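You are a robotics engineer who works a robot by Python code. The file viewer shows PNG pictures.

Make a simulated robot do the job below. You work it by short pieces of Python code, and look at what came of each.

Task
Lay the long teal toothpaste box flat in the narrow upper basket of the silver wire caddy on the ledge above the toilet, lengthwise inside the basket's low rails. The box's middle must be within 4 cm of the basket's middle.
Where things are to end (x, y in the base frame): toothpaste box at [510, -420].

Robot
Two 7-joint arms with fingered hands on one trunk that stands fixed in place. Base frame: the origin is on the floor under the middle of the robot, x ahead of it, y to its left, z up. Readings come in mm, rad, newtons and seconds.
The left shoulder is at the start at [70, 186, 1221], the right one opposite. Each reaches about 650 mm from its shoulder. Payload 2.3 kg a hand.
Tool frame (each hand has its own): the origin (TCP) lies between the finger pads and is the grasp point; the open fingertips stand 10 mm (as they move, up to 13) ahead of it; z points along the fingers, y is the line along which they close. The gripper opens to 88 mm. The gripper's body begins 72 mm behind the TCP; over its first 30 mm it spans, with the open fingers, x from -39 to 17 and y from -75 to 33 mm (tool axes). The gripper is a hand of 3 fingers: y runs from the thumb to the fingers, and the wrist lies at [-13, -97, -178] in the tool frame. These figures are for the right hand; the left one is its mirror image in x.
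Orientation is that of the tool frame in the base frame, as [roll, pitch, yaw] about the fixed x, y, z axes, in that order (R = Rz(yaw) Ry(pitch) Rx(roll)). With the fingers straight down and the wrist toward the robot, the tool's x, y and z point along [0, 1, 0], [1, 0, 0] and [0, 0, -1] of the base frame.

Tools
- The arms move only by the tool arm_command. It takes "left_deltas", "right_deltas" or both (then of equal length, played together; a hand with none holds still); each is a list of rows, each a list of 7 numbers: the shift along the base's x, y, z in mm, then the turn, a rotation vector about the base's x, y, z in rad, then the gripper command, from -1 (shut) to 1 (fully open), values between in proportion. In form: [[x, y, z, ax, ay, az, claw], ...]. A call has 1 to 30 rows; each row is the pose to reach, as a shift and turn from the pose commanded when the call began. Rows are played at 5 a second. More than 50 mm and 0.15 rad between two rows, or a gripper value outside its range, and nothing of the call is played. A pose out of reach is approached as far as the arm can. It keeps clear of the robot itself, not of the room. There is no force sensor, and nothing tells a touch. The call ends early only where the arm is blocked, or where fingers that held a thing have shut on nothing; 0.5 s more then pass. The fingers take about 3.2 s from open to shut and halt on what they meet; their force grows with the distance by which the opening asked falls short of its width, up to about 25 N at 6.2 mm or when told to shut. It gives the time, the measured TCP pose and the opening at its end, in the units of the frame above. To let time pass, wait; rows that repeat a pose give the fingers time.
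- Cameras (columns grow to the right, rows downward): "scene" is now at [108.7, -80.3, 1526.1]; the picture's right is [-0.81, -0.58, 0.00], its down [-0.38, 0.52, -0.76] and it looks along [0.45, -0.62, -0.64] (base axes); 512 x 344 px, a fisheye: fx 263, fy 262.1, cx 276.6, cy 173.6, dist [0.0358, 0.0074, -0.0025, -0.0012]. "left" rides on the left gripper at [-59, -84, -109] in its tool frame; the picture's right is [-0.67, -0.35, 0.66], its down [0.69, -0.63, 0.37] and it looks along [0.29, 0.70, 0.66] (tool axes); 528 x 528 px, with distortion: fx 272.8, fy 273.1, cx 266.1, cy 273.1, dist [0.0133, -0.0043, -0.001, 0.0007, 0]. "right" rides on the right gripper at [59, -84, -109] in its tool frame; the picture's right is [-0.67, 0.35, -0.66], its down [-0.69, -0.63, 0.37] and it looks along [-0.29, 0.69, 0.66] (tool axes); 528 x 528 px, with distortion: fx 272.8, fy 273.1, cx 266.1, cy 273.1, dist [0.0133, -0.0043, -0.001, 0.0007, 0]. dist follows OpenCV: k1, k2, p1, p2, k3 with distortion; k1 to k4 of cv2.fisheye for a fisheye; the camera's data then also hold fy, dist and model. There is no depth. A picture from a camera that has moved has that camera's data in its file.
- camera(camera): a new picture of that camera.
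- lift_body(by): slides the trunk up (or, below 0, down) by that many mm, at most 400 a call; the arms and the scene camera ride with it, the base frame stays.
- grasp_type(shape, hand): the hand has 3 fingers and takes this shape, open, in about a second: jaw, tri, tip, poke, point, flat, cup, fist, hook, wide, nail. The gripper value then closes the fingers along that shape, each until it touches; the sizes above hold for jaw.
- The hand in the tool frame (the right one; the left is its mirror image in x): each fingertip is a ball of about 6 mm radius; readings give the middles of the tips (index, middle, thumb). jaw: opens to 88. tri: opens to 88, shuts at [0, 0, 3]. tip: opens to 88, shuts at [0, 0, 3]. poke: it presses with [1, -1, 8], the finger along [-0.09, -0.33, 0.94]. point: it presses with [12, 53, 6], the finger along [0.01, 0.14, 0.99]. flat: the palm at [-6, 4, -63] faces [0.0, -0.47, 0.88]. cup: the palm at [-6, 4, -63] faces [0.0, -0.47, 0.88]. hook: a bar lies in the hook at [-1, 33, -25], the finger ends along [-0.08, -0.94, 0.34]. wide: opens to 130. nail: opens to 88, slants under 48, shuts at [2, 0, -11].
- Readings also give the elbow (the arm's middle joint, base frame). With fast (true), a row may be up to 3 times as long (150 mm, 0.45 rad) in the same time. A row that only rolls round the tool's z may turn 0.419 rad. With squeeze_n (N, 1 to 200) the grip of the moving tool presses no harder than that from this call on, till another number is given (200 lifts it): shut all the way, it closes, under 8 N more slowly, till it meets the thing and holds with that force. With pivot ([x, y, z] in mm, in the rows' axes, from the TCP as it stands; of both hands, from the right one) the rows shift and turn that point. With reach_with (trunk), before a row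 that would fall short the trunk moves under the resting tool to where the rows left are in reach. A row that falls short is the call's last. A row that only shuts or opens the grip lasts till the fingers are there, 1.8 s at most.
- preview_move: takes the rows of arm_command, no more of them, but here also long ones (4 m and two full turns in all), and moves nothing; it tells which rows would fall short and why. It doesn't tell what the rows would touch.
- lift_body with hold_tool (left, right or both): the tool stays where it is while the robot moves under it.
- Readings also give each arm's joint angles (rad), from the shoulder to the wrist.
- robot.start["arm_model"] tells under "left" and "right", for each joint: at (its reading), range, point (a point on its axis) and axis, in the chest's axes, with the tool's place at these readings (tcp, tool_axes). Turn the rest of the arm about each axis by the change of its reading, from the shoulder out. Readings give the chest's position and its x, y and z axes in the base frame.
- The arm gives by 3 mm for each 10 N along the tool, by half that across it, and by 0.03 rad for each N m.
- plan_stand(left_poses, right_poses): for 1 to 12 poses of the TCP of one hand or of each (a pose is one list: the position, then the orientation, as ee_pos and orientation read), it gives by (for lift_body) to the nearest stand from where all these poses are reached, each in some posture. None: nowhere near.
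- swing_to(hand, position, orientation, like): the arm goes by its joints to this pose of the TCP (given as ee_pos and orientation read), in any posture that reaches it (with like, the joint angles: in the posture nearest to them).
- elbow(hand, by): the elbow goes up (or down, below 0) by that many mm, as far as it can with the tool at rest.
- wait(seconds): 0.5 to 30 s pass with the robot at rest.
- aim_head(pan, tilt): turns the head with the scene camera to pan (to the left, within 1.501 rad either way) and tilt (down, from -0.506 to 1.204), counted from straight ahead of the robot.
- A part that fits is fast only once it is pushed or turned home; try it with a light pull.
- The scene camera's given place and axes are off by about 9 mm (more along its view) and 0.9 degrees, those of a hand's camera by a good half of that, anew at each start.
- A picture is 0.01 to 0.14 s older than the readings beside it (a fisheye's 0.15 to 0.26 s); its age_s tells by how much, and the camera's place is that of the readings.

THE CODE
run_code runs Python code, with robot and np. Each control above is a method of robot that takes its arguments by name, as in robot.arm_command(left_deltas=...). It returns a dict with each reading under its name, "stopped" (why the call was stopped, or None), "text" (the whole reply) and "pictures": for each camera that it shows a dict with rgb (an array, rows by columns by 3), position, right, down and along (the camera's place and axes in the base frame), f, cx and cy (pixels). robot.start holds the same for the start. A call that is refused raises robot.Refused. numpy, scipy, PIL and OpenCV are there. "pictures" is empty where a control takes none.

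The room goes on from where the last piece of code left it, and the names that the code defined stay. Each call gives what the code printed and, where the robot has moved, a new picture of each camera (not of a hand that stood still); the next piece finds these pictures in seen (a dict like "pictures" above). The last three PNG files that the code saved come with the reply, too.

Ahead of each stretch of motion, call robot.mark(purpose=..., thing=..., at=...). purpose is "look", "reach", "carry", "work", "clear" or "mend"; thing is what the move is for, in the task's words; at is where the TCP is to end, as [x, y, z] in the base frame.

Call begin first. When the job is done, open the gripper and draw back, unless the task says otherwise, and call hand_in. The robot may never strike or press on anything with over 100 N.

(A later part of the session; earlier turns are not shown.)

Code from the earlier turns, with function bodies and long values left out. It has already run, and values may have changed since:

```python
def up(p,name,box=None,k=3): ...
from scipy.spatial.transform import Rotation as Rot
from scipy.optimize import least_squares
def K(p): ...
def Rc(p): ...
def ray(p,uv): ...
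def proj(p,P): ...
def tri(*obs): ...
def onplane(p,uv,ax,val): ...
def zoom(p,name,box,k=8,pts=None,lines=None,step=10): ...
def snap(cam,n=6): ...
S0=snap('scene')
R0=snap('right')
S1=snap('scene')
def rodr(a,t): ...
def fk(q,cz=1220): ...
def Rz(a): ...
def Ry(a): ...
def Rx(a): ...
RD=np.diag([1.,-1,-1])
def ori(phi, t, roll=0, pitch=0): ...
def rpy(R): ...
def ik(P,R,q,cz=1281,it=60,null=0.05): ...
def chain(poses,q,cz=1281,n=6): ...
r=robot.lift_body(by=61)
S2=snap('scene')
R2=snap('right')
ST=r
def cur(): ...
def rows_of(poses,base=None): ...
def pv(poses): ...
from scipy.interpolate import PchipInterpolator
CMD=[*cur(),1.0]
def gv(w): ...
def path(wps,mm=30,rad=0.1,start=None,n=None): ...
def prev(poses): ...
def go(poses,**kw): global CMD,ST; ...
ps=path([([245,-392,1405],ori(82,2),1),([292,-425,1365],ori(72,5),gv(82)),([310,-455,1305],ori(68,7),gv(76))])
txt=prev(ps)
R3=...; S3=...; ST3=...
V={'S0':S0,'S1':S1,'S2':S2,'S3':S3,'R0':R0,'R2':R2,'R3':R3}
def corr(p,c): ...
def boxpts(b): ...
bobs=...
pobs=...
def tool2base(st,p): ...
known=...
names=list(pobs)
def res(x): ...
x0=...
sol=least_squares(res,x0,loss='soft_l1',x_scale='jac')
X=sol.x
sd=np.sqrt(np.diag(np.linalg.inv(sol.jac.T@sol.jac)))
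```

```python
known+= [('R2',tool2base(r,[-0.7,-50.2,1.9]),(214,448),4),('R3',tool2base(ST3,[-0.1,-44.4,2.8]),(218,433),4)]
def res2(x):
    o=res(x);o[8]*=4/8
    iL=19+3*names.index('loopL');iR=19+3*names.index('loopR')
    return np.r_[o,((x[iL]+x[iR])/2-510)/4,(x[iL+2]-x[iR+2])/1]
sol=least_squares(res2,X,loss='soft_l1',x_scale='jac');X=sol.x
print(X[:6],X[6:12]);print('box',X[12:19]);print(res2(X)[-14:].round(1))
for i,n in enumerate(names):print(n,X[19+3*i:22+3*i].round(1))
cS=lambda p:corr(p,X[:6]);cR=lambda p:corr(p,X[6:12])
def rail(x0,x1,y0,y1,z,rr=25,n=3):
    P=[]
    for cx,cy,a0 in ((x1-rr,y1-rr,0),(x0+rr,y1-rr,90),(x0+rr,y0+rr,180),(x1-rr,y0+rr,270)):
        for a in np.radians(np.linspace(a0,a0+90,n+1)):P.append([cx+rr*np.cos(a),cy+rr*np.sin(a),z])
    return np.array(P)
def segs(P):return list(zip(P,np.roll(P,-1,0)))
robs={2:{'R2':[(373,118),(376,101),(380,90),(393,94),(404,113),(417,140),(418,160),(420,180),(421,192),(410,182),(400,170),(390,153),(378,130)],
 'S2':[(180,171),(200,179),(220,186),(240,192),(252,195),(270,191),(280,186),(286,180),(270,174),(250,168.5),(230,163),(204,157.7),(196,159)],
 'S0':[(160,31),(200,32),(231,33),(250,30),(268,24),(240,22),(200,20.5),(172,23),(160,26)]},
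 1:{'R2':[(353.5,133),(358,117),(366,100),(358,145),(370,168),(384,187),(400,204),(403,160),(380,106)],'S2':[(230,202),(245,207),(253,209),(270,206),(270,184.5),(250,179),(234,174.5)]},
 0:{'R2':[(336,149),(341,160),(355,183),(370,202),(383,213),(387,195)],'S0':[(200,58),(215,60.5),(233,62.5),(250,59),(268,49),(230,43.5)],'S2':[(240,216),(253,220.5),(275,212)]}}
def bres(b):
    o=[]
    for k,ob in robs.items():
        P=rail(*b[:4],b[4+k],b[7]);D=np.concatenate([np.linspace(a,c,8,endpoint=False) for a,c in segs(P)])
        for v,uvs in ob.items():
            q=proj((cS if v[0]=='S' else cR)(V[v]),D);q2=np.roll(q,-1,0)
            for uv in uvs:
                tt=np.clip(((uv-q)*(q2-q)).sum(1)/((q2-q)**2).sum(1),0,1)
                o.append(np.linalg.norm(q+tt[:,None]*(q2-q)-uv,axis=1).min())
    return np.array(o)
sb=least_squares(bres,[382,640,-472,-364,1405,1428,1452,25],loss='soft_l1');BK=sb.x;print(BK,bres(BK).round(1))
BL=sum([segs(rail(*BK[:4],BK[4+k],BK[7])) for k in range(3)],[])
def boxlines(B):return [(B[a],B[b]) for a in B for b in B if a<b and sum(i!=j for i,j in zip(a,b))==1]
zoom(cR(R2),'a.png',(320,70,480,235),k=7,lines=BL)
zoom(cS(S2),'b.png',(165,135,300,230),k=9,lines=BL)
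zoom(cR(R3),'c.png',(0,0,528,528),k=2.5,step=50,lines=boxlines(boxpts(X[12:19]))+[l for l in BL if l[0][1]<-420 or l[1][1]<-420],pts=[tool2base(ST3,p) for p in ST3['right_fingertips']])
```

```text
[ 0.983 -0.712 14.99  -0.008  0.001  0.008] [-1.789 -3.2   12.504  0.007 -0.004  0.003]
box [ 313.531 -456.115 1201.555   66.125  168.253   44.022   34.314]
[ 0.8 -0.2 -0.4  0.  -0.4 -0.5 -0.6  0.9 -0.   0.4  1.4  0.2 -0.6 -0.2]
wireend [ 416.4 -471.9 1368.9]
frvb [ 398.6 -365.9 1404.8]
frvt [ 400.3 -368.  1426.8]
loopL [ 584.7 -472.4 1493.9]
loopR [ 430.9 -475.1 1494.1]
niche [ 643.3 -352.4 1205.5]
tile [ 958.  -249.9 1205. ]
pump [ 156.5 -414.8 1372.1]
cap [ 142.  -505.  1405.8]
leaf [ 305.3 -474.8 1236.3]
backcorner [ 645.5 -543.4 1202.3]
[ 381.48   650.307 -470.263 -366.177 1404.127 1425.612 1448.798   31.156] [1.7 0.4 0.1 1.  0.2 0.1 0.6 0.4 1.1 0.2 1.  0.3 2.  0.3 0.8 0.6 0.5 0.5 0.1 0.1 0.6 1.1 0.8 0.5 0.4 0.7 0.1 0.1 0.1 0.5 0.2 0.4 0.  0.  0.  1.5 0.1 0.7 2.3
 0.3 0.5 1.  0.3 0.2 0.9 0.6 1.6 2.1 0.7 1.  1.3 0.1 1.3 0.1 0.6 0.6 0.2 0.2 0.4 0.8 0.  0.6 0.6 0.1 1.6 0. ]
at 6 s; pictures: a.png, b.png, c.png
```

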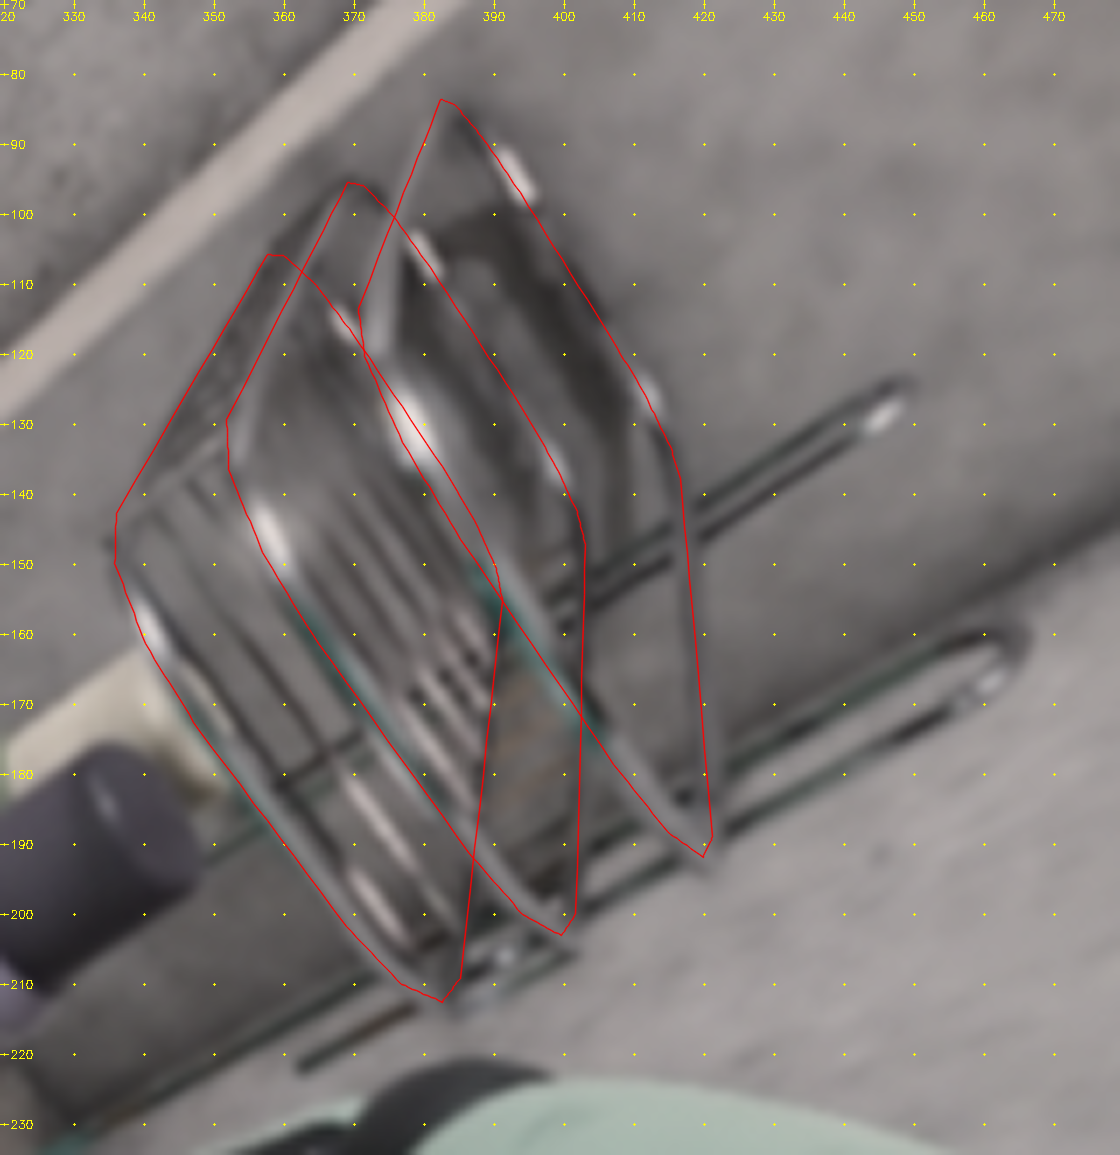

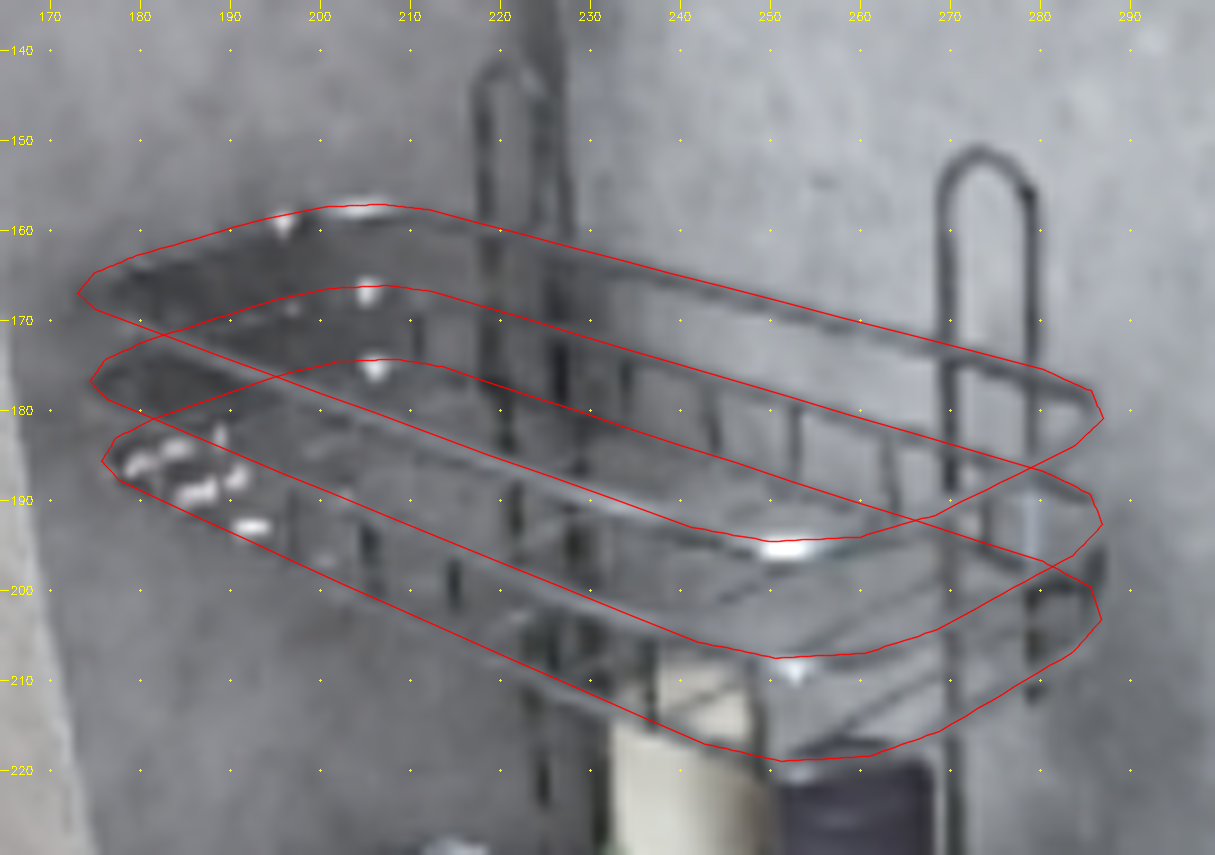

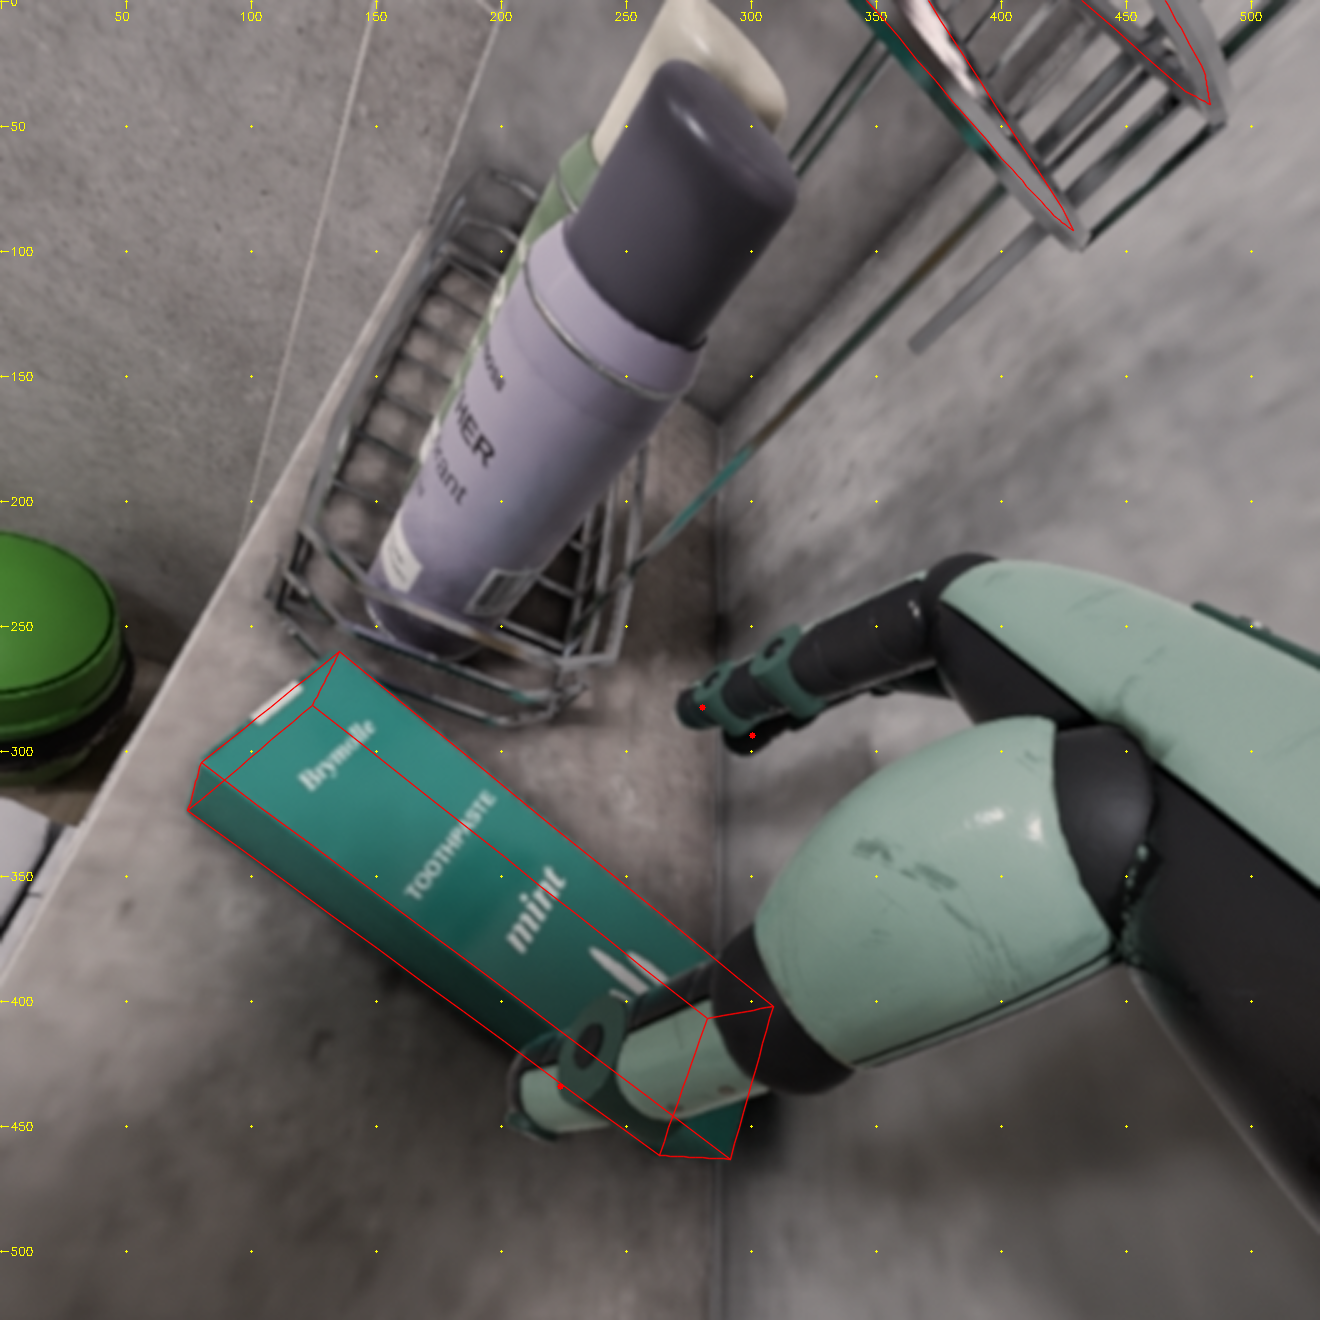

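```python
CMD=[*cur(),CMD[2]]
ps=path([([313,-456,1262],ori(66.1,13),gv(76)),([313.5,-456,1227],ori(66.1,14),gv(76))],mm=20)
txt=prev(ps);print(len(ps),txt)
if txt.startswith('every row'):
    go(ps)
    S4=snap('scene');R4=snap('right');ST4=ST
    up(S4,'a.png',k=3)
    zoom(cR(R4),'b.png',(0,0,528,528),k=2.5,step=50,lines=boxlines(boxpts(X[12:19])),pts=[tool2base(ST,p) for p in ST['right_fingertips']])
```

```text
6 every row is in reach
right fingertips at the last pose, as now bent (base frame): [[353.0, -467.0, 1223.0], [351.0, -481.0, 1221.0], [274.0, -437.0, 1223.0]]
time: 7.4
right_ee_pos: [314.3, -456.6, 1226.6]
right_orientation: [3.139, -0.247, 1.156]
right_gripper_width: 78.4
right_shape: jaw
right_fingertips: [[5.3, 40.1, 4.7], [-9.5, 43.6, 2.5], [-0.1, -44.4, 2.8]]
right_joint angles: [2.37, 0.215, -1.525, 1.686, 1.494, -1.428, -1.422]
right_elbow: [221.9, -255.4, 1435.9]
right joints allow a turn about the tool's z of: [2.269, -1.222]
trunk travel left (down, up): [-840.0, 0.0]
chest position: [4.6, -3.4, 1282.2]
chest axes: [[1.0, 0.0, -0.0039], [0.0, 1.0, 0.0029], [0.0039, -0.0029, 1.0]]
head pan, tilt: [-0.901, 0.332]
stopped None
err [ 0.8 -0.6 -0.4] [ 0.001 -0.003  0.002]
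at 7 s; pictures: scene, right, a.png, b.png
```

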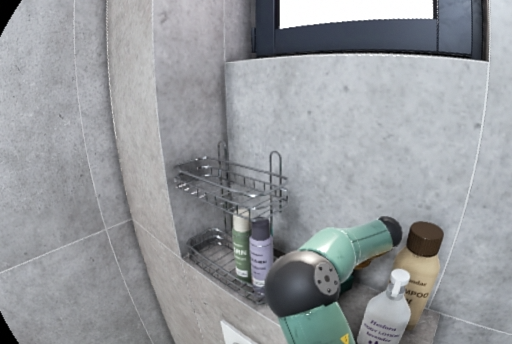

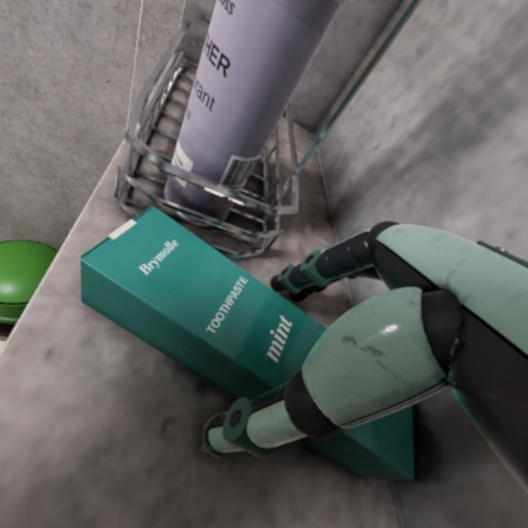

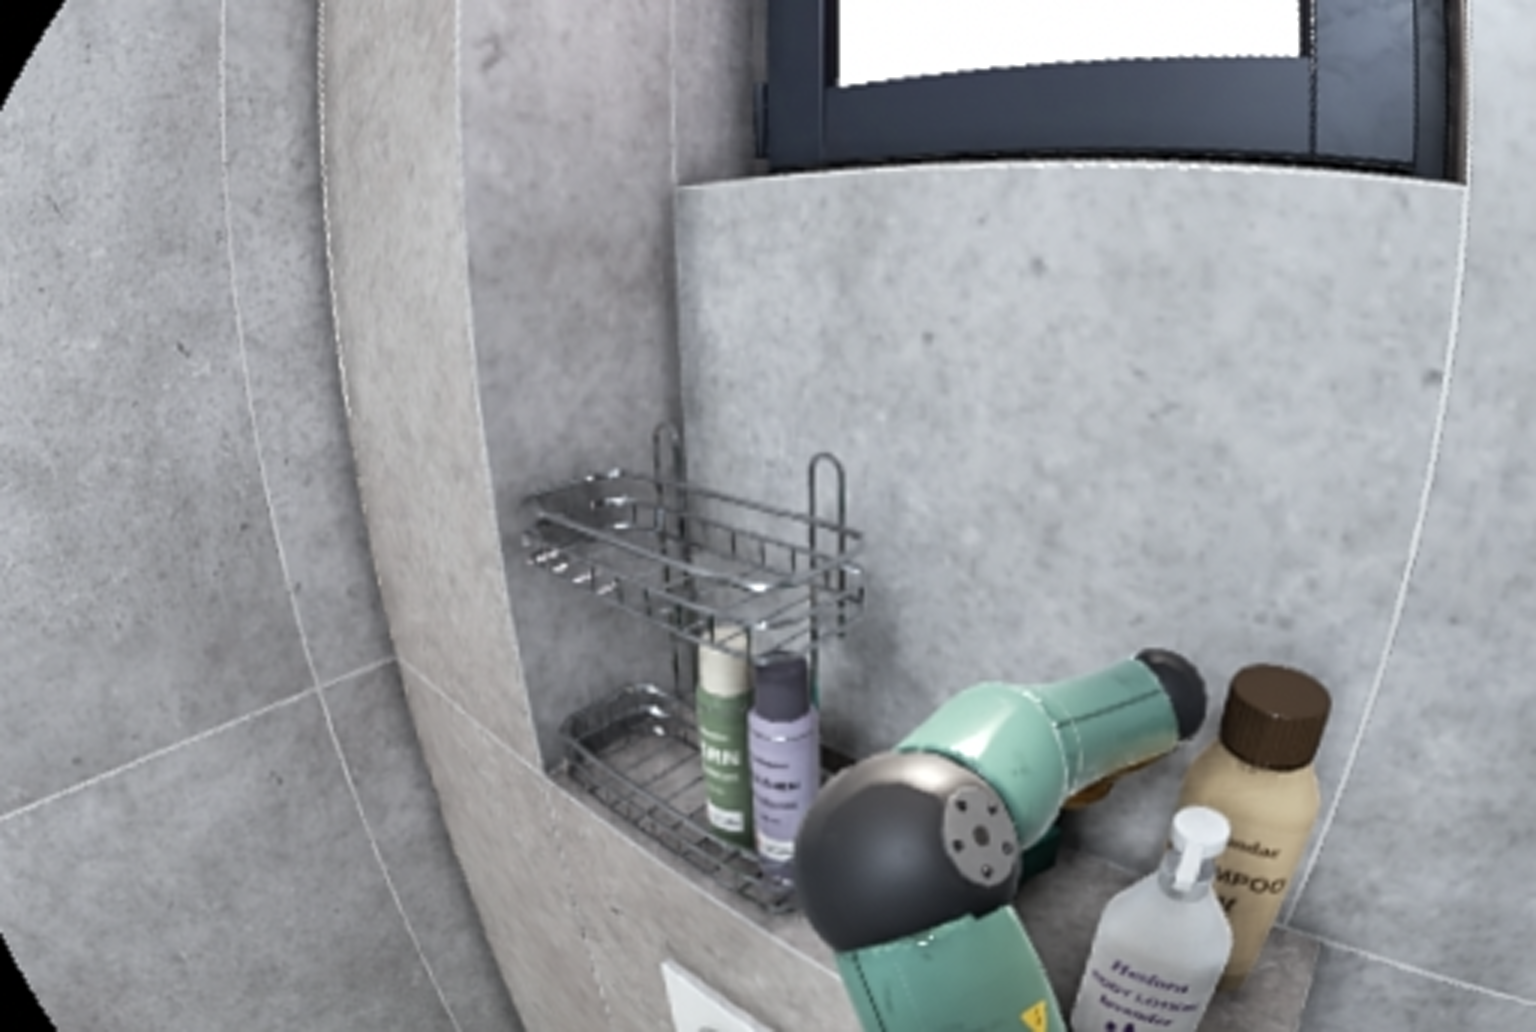

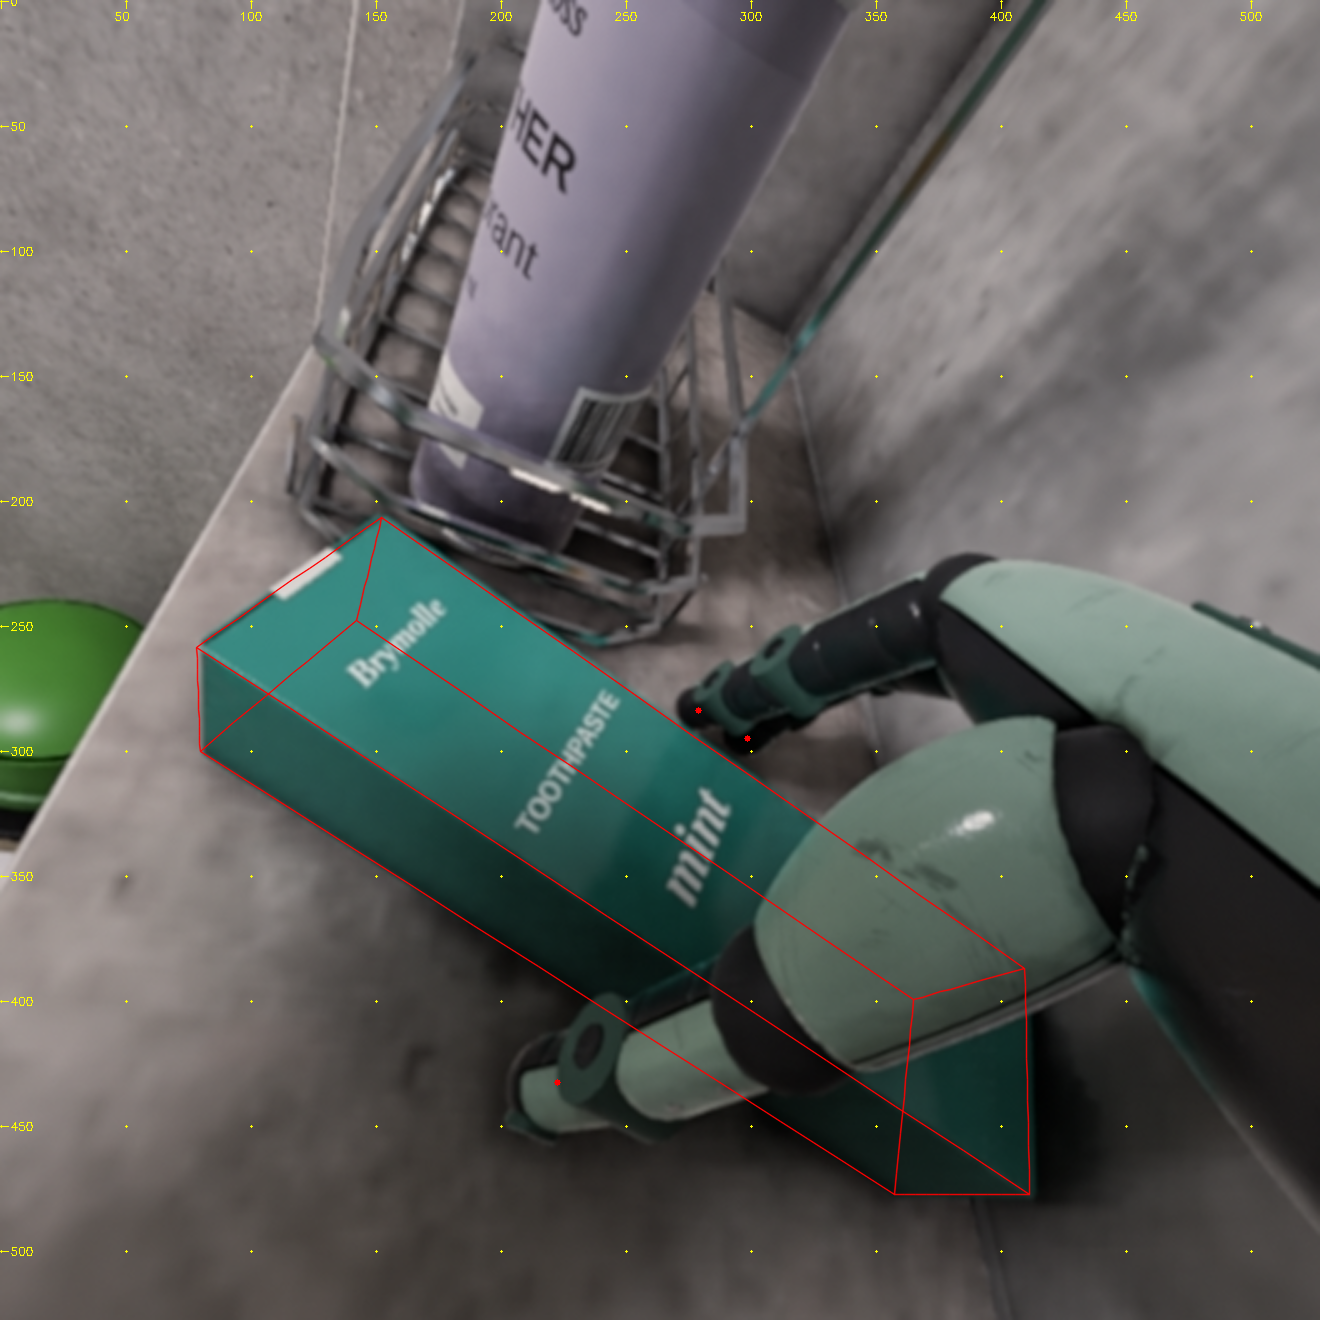

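```python
def intool(p,st,uv,x):
    o,d=ray(p,uv);R=Rot.from_euler('xyz',st['right_orientation']).as_matrix();o=R.T@(o-st['right_ee_pos']);d=R.T@d
    k=(x-o[0])/d[0];return (o+d*k).round(1),round(k)
for nm,uv,xs in [('thumb IP disc',(236,418),(7,9)),('thumb MCP',(308,405),(0,4,8)),('meta mid',(370,350),(0,4,8)),('CMC',(440,328),(-5,0,5)),('idx DIP disc',(285,272),(11,13)),('idx PIP disc',(309,258.5),(13,16)),('idx MCP',(378,240),(6,10))]:
    print(nm,[intool(cR(R4),ST4,uv,x) for x in xs])
for nm,uv,xs in [('idx DIP',(379,259),(11,13)),('idx PIP',(387,248.5),(13,16)),('idx MCP',(403,225),(6,10)),('mid DIP',(375,250),(-4,)),('mid PIP',(379,235.5),(-6,)),('mid MCP',(403,216),(-14,)),('back',(428,201),(-10,)),('base',(460,190),(-10,))]:
    print(nm,[intool(cS(S2),r,uv,x) for x in xs])
```

```text
thumb IP disc [(array([  7. , -43.1, -14.1]), 108), (array([  9. , -44.2, -17.3]), 104)]
thumb MCP [(array([  0. , -35.7, -39.1]), 96), (array([  4. , -38.3, -43.2]), 89), (array([  8. , -40.8, -47.4]), 83)]
meta mid [(array([  0. , -19.3, -59. ]), 93), (array([  4. , -23. , -61.8]), 87), (array([  8. , -26.6, -64.7]), 80)]
CMC [(array([ -5. , -12.1, -77.2]), 94), (array([ -0. , -16.8, -79.1]), 87), (array([  5. , -21.5, -81. ]), 80)]
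idx DIP disc [(array([11. , 38. , -7.2]), 155), (array([ 13. ,  33.5, -11. ]), 149)]
idx PIP disc [(array([ 13. ,  34.2, -28.1]), 140), (array([ 16. ,  27.4, -32.8]), 131)]
idx MCP [(array([  6. ,  32.6, -61.6]), 127), (array([ 10. ,  24.8, -64.6]), 117)]
idx DIP [(array([11. , 45.4, -8.9]), 348), (array([ 13. ,  45. , -10.4]), 345)]
idx PIP [(array([ 13. ,  38.1, -29.1]), 333), (array([ 16. ,  37.5, -31.1]), 330)]
idx MCP [(array([  6. ,  26.4, -62.3]), 321), (array([ 10. ,  25.9, -64.4]), 316)]
mid DIP [(array([-4. , 56.4, -9.8]), 361)]
mid PIP [(array([ -6. ,  55.5, -31.8]), 351)]
mid MCP [(array([-14. ,  31.5, -63.7]), 339)]
back [(array([-10. ,   5.1, -92.3]), 321)]
base [(array([ -10. ,  -28. , -113.6]), 314)]
at 7 s; pictures: none, as the robot has not moved
```

```python
HC=[((0,-30,4),(0,-36,-14),8),((0,-36,-14),(3,-35,-42),10),((3,-30,-50),(0,-17,-79),17),((5,30,6),(6,36,-8),8),((6,36,-8),(7,37,-27),8),((7,37,-27),(8,26,-63),9),
((-9,30,5),(-11,40,-8),8),((-11,40,-8),(-13,42,-28),8),((-13,42,-28),(-14,31,-64),9),((-27,18,-76),(-27,-30,-105),12),((3,18,-72),(3,-35,-105),14),((-13,-45,-110),(-13,-64,-134),28),((-13,-64,-134),(-13,-97,-178),25),((59,-84,-109),(30,-70,-120),22)]
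HS=np.concatenate([np.c_[np.linspace(a,b,5),np.full(5,r_)] for a,b,r_ in HC])
def dense(P,step=4):return np.concatenate([np.linspace(a,c,max(2,int(np.linalg.norm(c-a)/step))) for a,c in P])
OB={'rails':np.c_[(D:=dense(sum([segs(rail(381,640,-472,-366,z,28)) for z in (1426,1449)],[]))),np.full(len(D),2)],
'lowrails':np.c_[(D:=dense(sum([segs(rail(381,640,-474,-364,z,28)) for z in (1210,1228,1250,1404)],[]))),np.full(len(D),2)],
'loops':np.c_[(D:=dense([(np.array([x,-474,1250.]),np.array([x,-474,1494.])) for x in (417,441,574,598)])),np.full(len(D),2)],
'purple':np.c_[(D:=dense([(np.array([421,-414,1230.]),np.array([421,-414,1360.]))])),np.full(len(D),24)],
'lotion':np.r_[np.c_[(D:=dense([(np.array([x,-415,1220.]),np.array([x,-415,1305.])) for x in (142,171)])),np.full(len(D),24)],np.c_[(D:=dense([(np.array([156,-415,1320.]),np.array([156,-415,1366.])),(np.array([156,-415,1364.]),np.array([155,-380,1362.]))])),np.full(len(D),15)]],
'shampoo':np.r_[np.c_[(D:=dense([(np.array([x,-505,1220.]),np.array([x,-505,1345.])) for x in (128,156)])),np.full(len(D),30)],np.c_[(D:=dense([(np.array([142,-505,1360.]),np.array([142,-505,1400.]))])),np.full(len(D),29)]]}
T1=14.1
BC=np.array([0,0,-8.]);BH=np.array([84.2,22,17.2])
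def clear(P,R,rel=T1,elbow=None):
    H=np.c_[P+HS[:,:3]@R.T,HS[:,3]];Rb=R@RD.T@Ry(rel);o={}
    if elbow is not None:H=np.r_[H,np.c_[np.linspace(elbow,P+R@[-13,-97,-178],9),[42,38,38,38,32,28,26,24,23]]]
    for k,O in OB.items():
        dh=(np.linalg.norm(H[:,None,:3]-O[None,:,:3],axis=2)-H[:,None,3]-O[None,:,3]).min()
        l=np.abs((O[:,:3]-P)@Rb-BC)-BH;db=(np.linalg.norm(np.maximum(l,0),axis=1)+np.minimum(l.max(1),0)-O[:,3]).min()
        o['h_'+k]=dh;o['b_'+k]=db
    C=np.array([P+Rb@(BC+BH*[i,j,k]) for i in(-1,1) for j in(-1,1) for k in(-1,1)])
    o['b_wall']=C[:,1].min()+545;o['h_wall']=(H[:,1]-H[:,3]).min()+545
    return o,C
def report(ps,rels=None,q=None):
    q=np.array(ST['right_joint angles']) if q is None else q
    for i,(P,R,g) in enumerate(ps):
        q,e,er,pts=ik(P,R,q,1282,it=20,null=0.02)
        o,C=clear(P,R,T1 if rels is None else rels[i],pts[3]);lo=C[C[:,2].argmin()]
        print(i+1,P.round(),q.round(1),'e%.0f'%e,'reach %.0f'%np.linalg.norm(P+R@[-13,-97,-178]-[72,-189,1281]),'low',lo.round(),{k:round(v) for k,v in o.items() if v<25})
    return q
W=[([311,-449,1275],ori(64,T1),-1),([300,-432,1345],ori(48,T1,0,5),-1),([299,-422,1425],ori(24,T1,0,20),-1),([326,-417,1497],ori(7,T1,0,35),-1),
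([382,-414,1534],ori(0,T1,3,42),-1),([432,-414,1537],ori(0,T1,6,43),-1)]
W2=[([466,-415,1520],ori(0,T1,4,43),-1),([476,-416,1490],ori(0,T1,0,37),-1),([478,-416,1470],ori(0,T1,0,31),-1)]
ps=path(W+W2,mm=26,rad=0.095);print(len(ps));report(ps);print(prev(ps[:30]))
```

```text
25
1 [ 313. -455. 1237.] [ 2.4  0.2 -1.5  1.7  1.5 -1.4 -1.4] e0 reach 331 low [ 327. -369. 1211.] {'b_lowrails': 12, 'h_shampoo': 18, 'b_wall': 4}
2 [ 312. -452. 1257.] [ 2.4  0.2 -1.6  1.6  1.4 -1.5 -1.3] e0 reach 335 low [ 328. -366. 1232.] {'b_lowrails': 13, 'h_shampoo': 24, 'b_wall': 7}
3 [ 310. -448. 1282.] [ 2.5  0.1 -1.6  1.6  1.4 -1.5 -1.2] e0 reach 340 low [ 253. -513. 1256.] {'b_lowrails': 15, 'b_wall': 12}
4 [ 306. -442. 1305.] [ 2.5  0.1 -1.7  1.6  1.4 -1.5 -1.1] e0 reach 340 low [ 244. -502. 1278.] {'b_wall': 20}
5 [ 302. -436. 1328.] [ 2.5  0.  -1.7  1.6  1.3 -1.5 -1. ] e0 reach 340 low [ 234. -488. 1298.] {}
6 [ 300. -432. 1348.] [ 2.5 -0.  -1.8  1.6  1.3 -1.5 -0.8] e0 reach 342 low [ 261. -506. 1315.] {}
7 [ 300. -429. 1364.] [ 2.5 -0.  -1.8  1.6  1.3 -1.5 -0.7] e0 reach 346 low [ 226. -467. 1328.] {'b_lowrails': 18}
8 [ 299. -427. 1379.] [ 2.6 -0.  -1.8  1.5  1.3 -1.5 -0.6] e0 reach 348 low [ 224. -458. 1340.] {'b_rails': 21, 'b_lowrails': 3, 'b_purple': 23}
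9 [ 299. -425. 1394.] [ 2.6 -0.1 -1.8  1.5  1.3 -1.5 -0.5] e0 reach 349 low [ 223. -449. 1350.] {'b_rails': 3, 'b_lowrails': -2}
10 [ 299. -424. 1408.] [ 2.6 -0.1 -1.9  1.5  1.3 -1.5 -0.4] e0 reach 350 low [ 224. -440. 1360.] {'b_rails': -2, 'b_lowrails': 0}
11 [ 299. -422. 1423.] [ 2.6 -0.1 -1.9  1.5  1.3 -1.5 -0.3] e0 reach 352 low [ 225. -432. 1371.] {'b_rails': -3, 'b_lowrails': 17}
12 [ 300. -421. 1439.] [ 2.6 -0.1 -1.9  1.5  1.3 -1.5 -0.2] e0 reach 355 low [ 245. -465. 1383.] {'b_rails': -5}
13 [ 305. -420. 1457.] [ 2.6 -0.1 -1.9  1.5  1.3 -1.5 -0.1] e0 reach 359 low [ 250. -458. 1396.] {'b_rails': 12}
14 [ 313. -419. 1474.] [ 2.6 -0.2 -1.9  1.4  1.3 -1.5  0.1] e0 reach 363 low [ 259. -452. 1409.] {}
15 [ 322. -417. 1491.] [ 2.6 -0.2 -1.9  1.4  1.3 -1.5  0.2] e0 reach 368 low [ 270. -447. 1423.] {}
16 [ 335. -416. 1507.] [ 2.6 -0.2 -2.   1.3  1.4 -1.4  0.3] e0 reach 373 low [ 281. -399. 1436.] {}
17 [ 357. -415. 1524.] [ 2.5 -0.2 -2.   1.3  1.4 -1.4  0.5] e0 reach 382 low [ 308. -395. 1450.] {}
18 [ 381. -414. 1534.] [ 2.5 -0.2 -2.   1.2  1.4 -1.3  0.6] e0 reach 391 low [ 336. -393. 1458.] {}
19 [ 407. -414. 1536.] [ 2.4 -0.2 -1.9  1.1  1.4 -1.3  0.7] e0 reach 399 low [ 363. -394. 1459.] {'b_rails': 18}
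20 [ 432. -414. 1537.] [ 2.4 -0.2 -1.9  1.   1.4 -1.2  0.8] e0 reach 410 low [ 389. -395. 1460.] {'b_rails': 11}
21 [ 458. -415. 1527.] [ 2.4 -0.1 -1.9  0.9  1.4 -1.2  0.9] e0 reach 418 low [ 415. -395. 1450.] {'b_rails': 23}
22 [ 471. -415. 1510.] [ 2.4 -0.1 -1.9  0.9  1.4 -1.2  0.9] e0 reach 419 low [ 425. -395. 1435.] {'b_rails': 21, 'h_loops': 17}
23 [ 476. -416. 1488.] [ 2.4 -0.1 -1.8  0.8  1.3 -1.3  0.9] e0 reach 424 low [ 424. -438. 1418.] {'b_rails': 20, 'h_loops': 6}
24 [ 478. -416. 1475.] [ 2.3 -0.  -1.8  0.7  1.3 -1.3  0.9] e0 reach 427 low [ 421. -438. 1408.] {'h_rails': 18, 'b_rails': 21, 'h_loops': 7, 'b_purple': 24}
25 [ 478. -416. 1470.] [ 2.3 -0.  -1.8  0.7  1.2 -1.3  0.9] e0 reach 428 low [ 419. -438. 1405.] {'h_rails': 15, 'b_rails': 19, 'h_loops': 7, 'b_purple': 21}
every row is in reach
right fingertips at the last pose, as now bent (base frame): [[485.0, -456.0, 1469.0], [474.0, -460.0, 1461.0], [481.0, -372.0, 1467.0]]
at 7 s; pictures: scene
```

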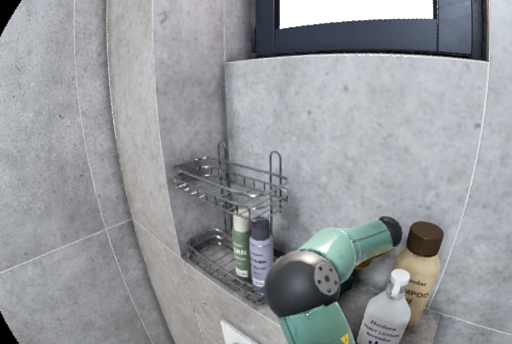

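```python
W=[([309,-448,1278],ori(66,T1),-1),([286,-435,1360],ori(60,T1,0,3),-1),([276,-424,1440],ori(36,T1,0,18),-1),([308,-417,1508],ori(11,T1,0,35),-1),
([372,-414,1542],ori(0,T1,3,42),-1),([432,-414,1545],ori(-1,T1,6,43),-1)]
ps=path(W,mm=26,rad=0.095);print(len(ps));report(ps);print(prev(ps))
```

```text
24
1 [ 313. -455. 1236.] [ 2.4  0.2 -1.5  1.7  1.5 -1.4 -1.4] e0 reach 330 low [ 367. -387. 1211.] {'b_lowrails': 13, 'h_shampoo': 18, 'b_wall': 4}
2 [ 312. -451. 1256.] [ 2.4  0.2 -1.6  1.6  1.4 -1.5 -1.3] e0 reach 335 low [ 366. -383. 1231.] {'b_lowrails': 15, 'h_shampoo': 22, 'b_wall': 8}
3 [ 309. -448. 1280.] [ 2.5  0.2 -1.6  1.6  1.4 -1.5 -1.3] e0 reach 342 low [ 254. -516. 1255.] {'b_lowrails': 19, 'b_wall': 11}
4 [ 303. -444. 1305.] [ 2.5  0.1 -1.6  1.5  1.3 -1.5 -1.2] e0 reach 349 low [ 248. -511. 1279.] {'b_wall': 16}
5 [ 295. -440. 1330.] [ 2.6  0.1 -1.7  1.5  1.3 -1.6 -1.1] e0 reach 356 low [ 237. -505. 1302.] {'b_wall': 20}
6 [ 288. -436. 1352.] [ 2.6  0.1 -1.7  1.4  1.2 -1.6 -1. ] e0 reach 363 low [ 228. -498. 1323.] {'b_wall': 24}
7 [ 284. -433. 1370.] [ 2.6  0.1 -1.7  1.4  1.2 -1.7 -0.9] e0 reach 370 low [ 222. -492. 1340.] {}
8 [ 282. -431. 1387.] [ 2.7  0.1 -1.8  1.3  1.2 -1.7 -0.8] e0 reach 374 low [ 217. -484. 1353.] {}
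9 [ 279. -429. 1402.] [ 2.7  0.1 -1.8  1.3  1.2 -1.7 -0.7] e0 reach 377 low [ 212. -476. 1363.] {}
10 [ 277. -427. 1415.] [ 2.7  0.1 -1.8  1.3  1.2 -1.7 -0.6] e0 reach 378 low [ 208. -466. 1373.] {}
11 [ 276. -425. 1429.] [ 2.7  0.  -1.8  1.3  1.2 -1.7 -0.5] e0 reach 378 low [ 205. -456. 1382.] {'b_rails': 23}
12 [ 276. -424. 1442.] [ 2.7  0.  -1.9  1.3  1.2 -1.7 -0.4] e0 reach 379 low [ 230. -484. 1391.] {'b_rails': 19}
13 [ 277. -422. 1454.] [ 2.8 -0.  -1.9  1.3  1.2 -1.7 -0.3] e0 reach 379 low [ 229. -477. 1400.] {'b_rails': 19}
14 [ 281. -421. 1466.] [ 2.8 -0.  -1.9  1.3  1.3 -1.6 -0.2] e0 reach 379 low [ 232. -471. 1408.] {}
15 [ 286. -420. 1477.] [ 2.7 -0.1 -1.9  1.3  1.3 -1.6 -0.1] e0 reach 379 low [ 237. -464. 1416.] {}
16 [ 293. -419. 1489.] [ 2.7 -0.1 -1.9  1.3  1.3 -1.6  0. ] e0 reach 378 low [ 243. -458. 1424.] {}
17 [ 301. -418. 1500.] [ 2.7 -0.1 -1.9  1.3  1.3 -1.5  0.1] e0 reach 378 low [ 252. -453. 1432.] {}
18 [ 311. -417. 1512.] [ 2.7 -0.2 -1.9  1.3  1.3 -1.5  0.2] e0 reach 378 low [ 255. -404. 1442.] {}
19 [ 330. -415. 1526.] [ 2.6 -0.2 -2.   1.3  1.3 -1.4  0.4] e0 reach 382 low [ 279. -399. 1453.] {}
20 [ 356. -414. 1538.] [ 2.6 -0.2 -2.   1.2  1.3 -1.4  0.5] e0 reach 390 low [ 309. -394. 1463.] {}
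21 [ 380. -414. 1543.] [ 2.5 -0.2 -2.   1.1  1.3 -1.3  0.7] e0 reach 397 low [ 336. -393. 1466.] {}
22 [ 404. -414. 1544.] [ 2.5 -0.2 -1.9  1.   1.3 -1.3  0.8] e0 reach 405 low [ 361. -393. 1467.] {'b_rails': 25}
23 [ 424. -414. 1545.] [ 2.4 -0.2 -1.9  0.9  1.3 -1.2  0.9] e0 reach 413 low [ 381. -394. 1468.] {'b_rails': 17}
24 [ 432. -414. 1545.] [ 2.4 -0.1 -1.9  0.9  1.3 -1.2  0.9] e0 reach 417 low [ 389. -394. 1468.] {'b_rails': 18}
every row is in reach
right fingertips at the last pose, as now bent (base frame): [[436.0, -454.0, 1549.0], [426.0, -458.0, 1538.0], [439.0, -371.0, 1539.0]]
at 7 s; pictures: scene
```

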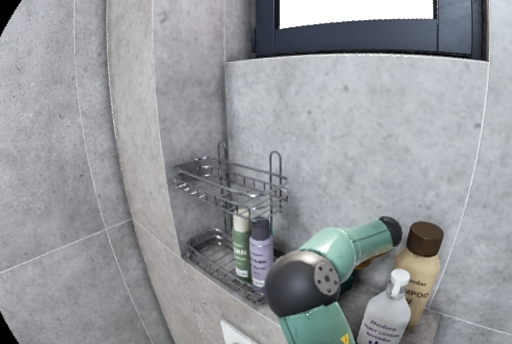

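```python
go([(CMD[0],CMD[1],-1)],squeeze_n=10)
R5=snap('right');ST5=ST
zoom(cR(R5),'b.png',(0,0,528,528),k=2.5,step=50,lines=boxlines(boxpts(X[12:19])),pts=[tool2base(ST,p) for p in ST['right_fingertips']])
```

```text
time: 10.1
right_ee_pos: [314.3, -456.3, 1226.6]
right_orientation: [3.137, -0.248, 1.158]
right_gripper_width: 49.0
right_shape: jaw
right_fingertips: [[4.7, 34.3, 4.2], [-9.0, 27.7, 2.8], [0.5, -24.4, 3.3]]
right_joint angles: [2.37, 0.215, -1.524, 1.686, 1.494, -1.426, -1.424]
right_elbow: [221.9, -255.4, 1435.9]
right joints allow a turn about the tool's z of: [2.269, -1.222]
trunk travel left (down, up): [-840.0, 0.0]
chest position: [4.4, -3.1, 1282.2]
chest axes: [[1.0, 0.0001, -0.0037], [-0.0001, 1.0, 0.0027], [0.0037, -0.0027, 1.0]]
head pan, tilt: [-0.901, 0.332]
stopped None
err [ 0.8 -0.3 -0.4] [ 0.002 -0.006  0.003]
at 10 s; pictures: scene, right, b.png
```

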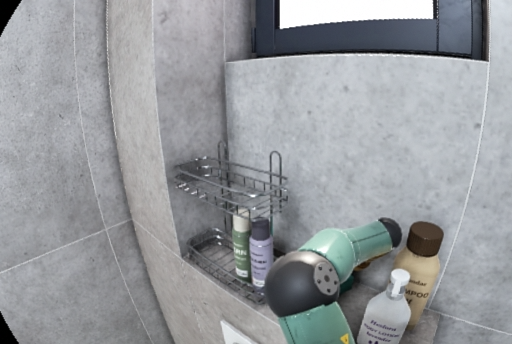

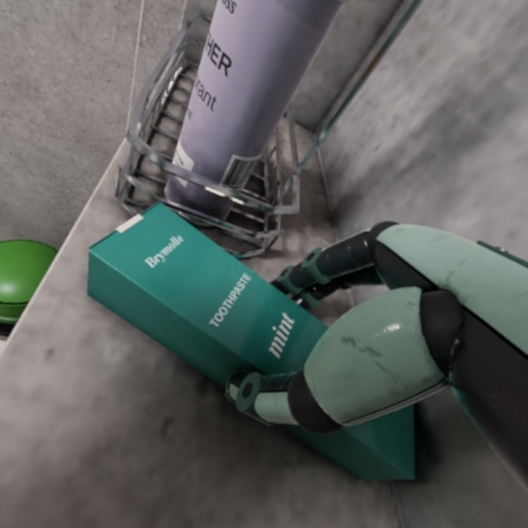

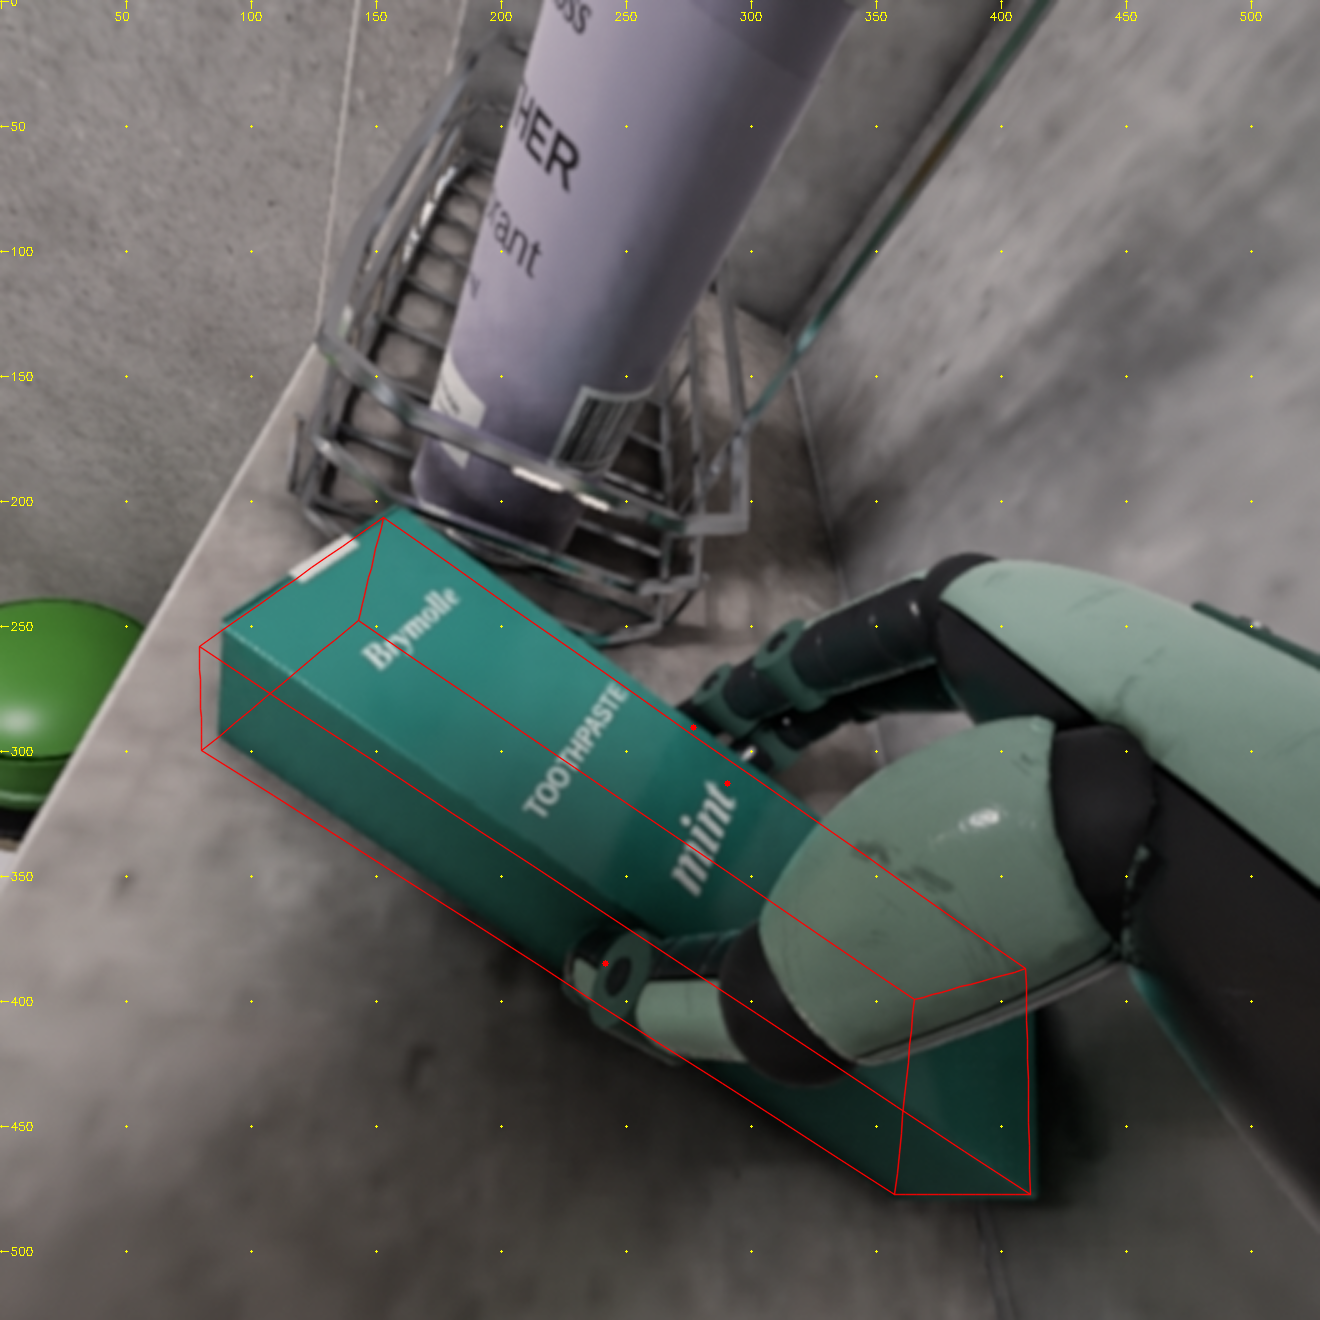

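```python
c=robot.camera(camera='right');print(c['text'])
zoom(R5,'a.png',(75,190,185,305),k=9)
zoom(R5,'b.png',(330,390,440,495),k=9)
p=dict(R5);p['rgb']=(255*(R5['rgb']/255.)**0.55).astype(np.uint8)
zoom(p,'c.png',(210,215,400,430),k=6)
```

```text
taken
at 10 s; pictures: a.png, b.png, c.png
```

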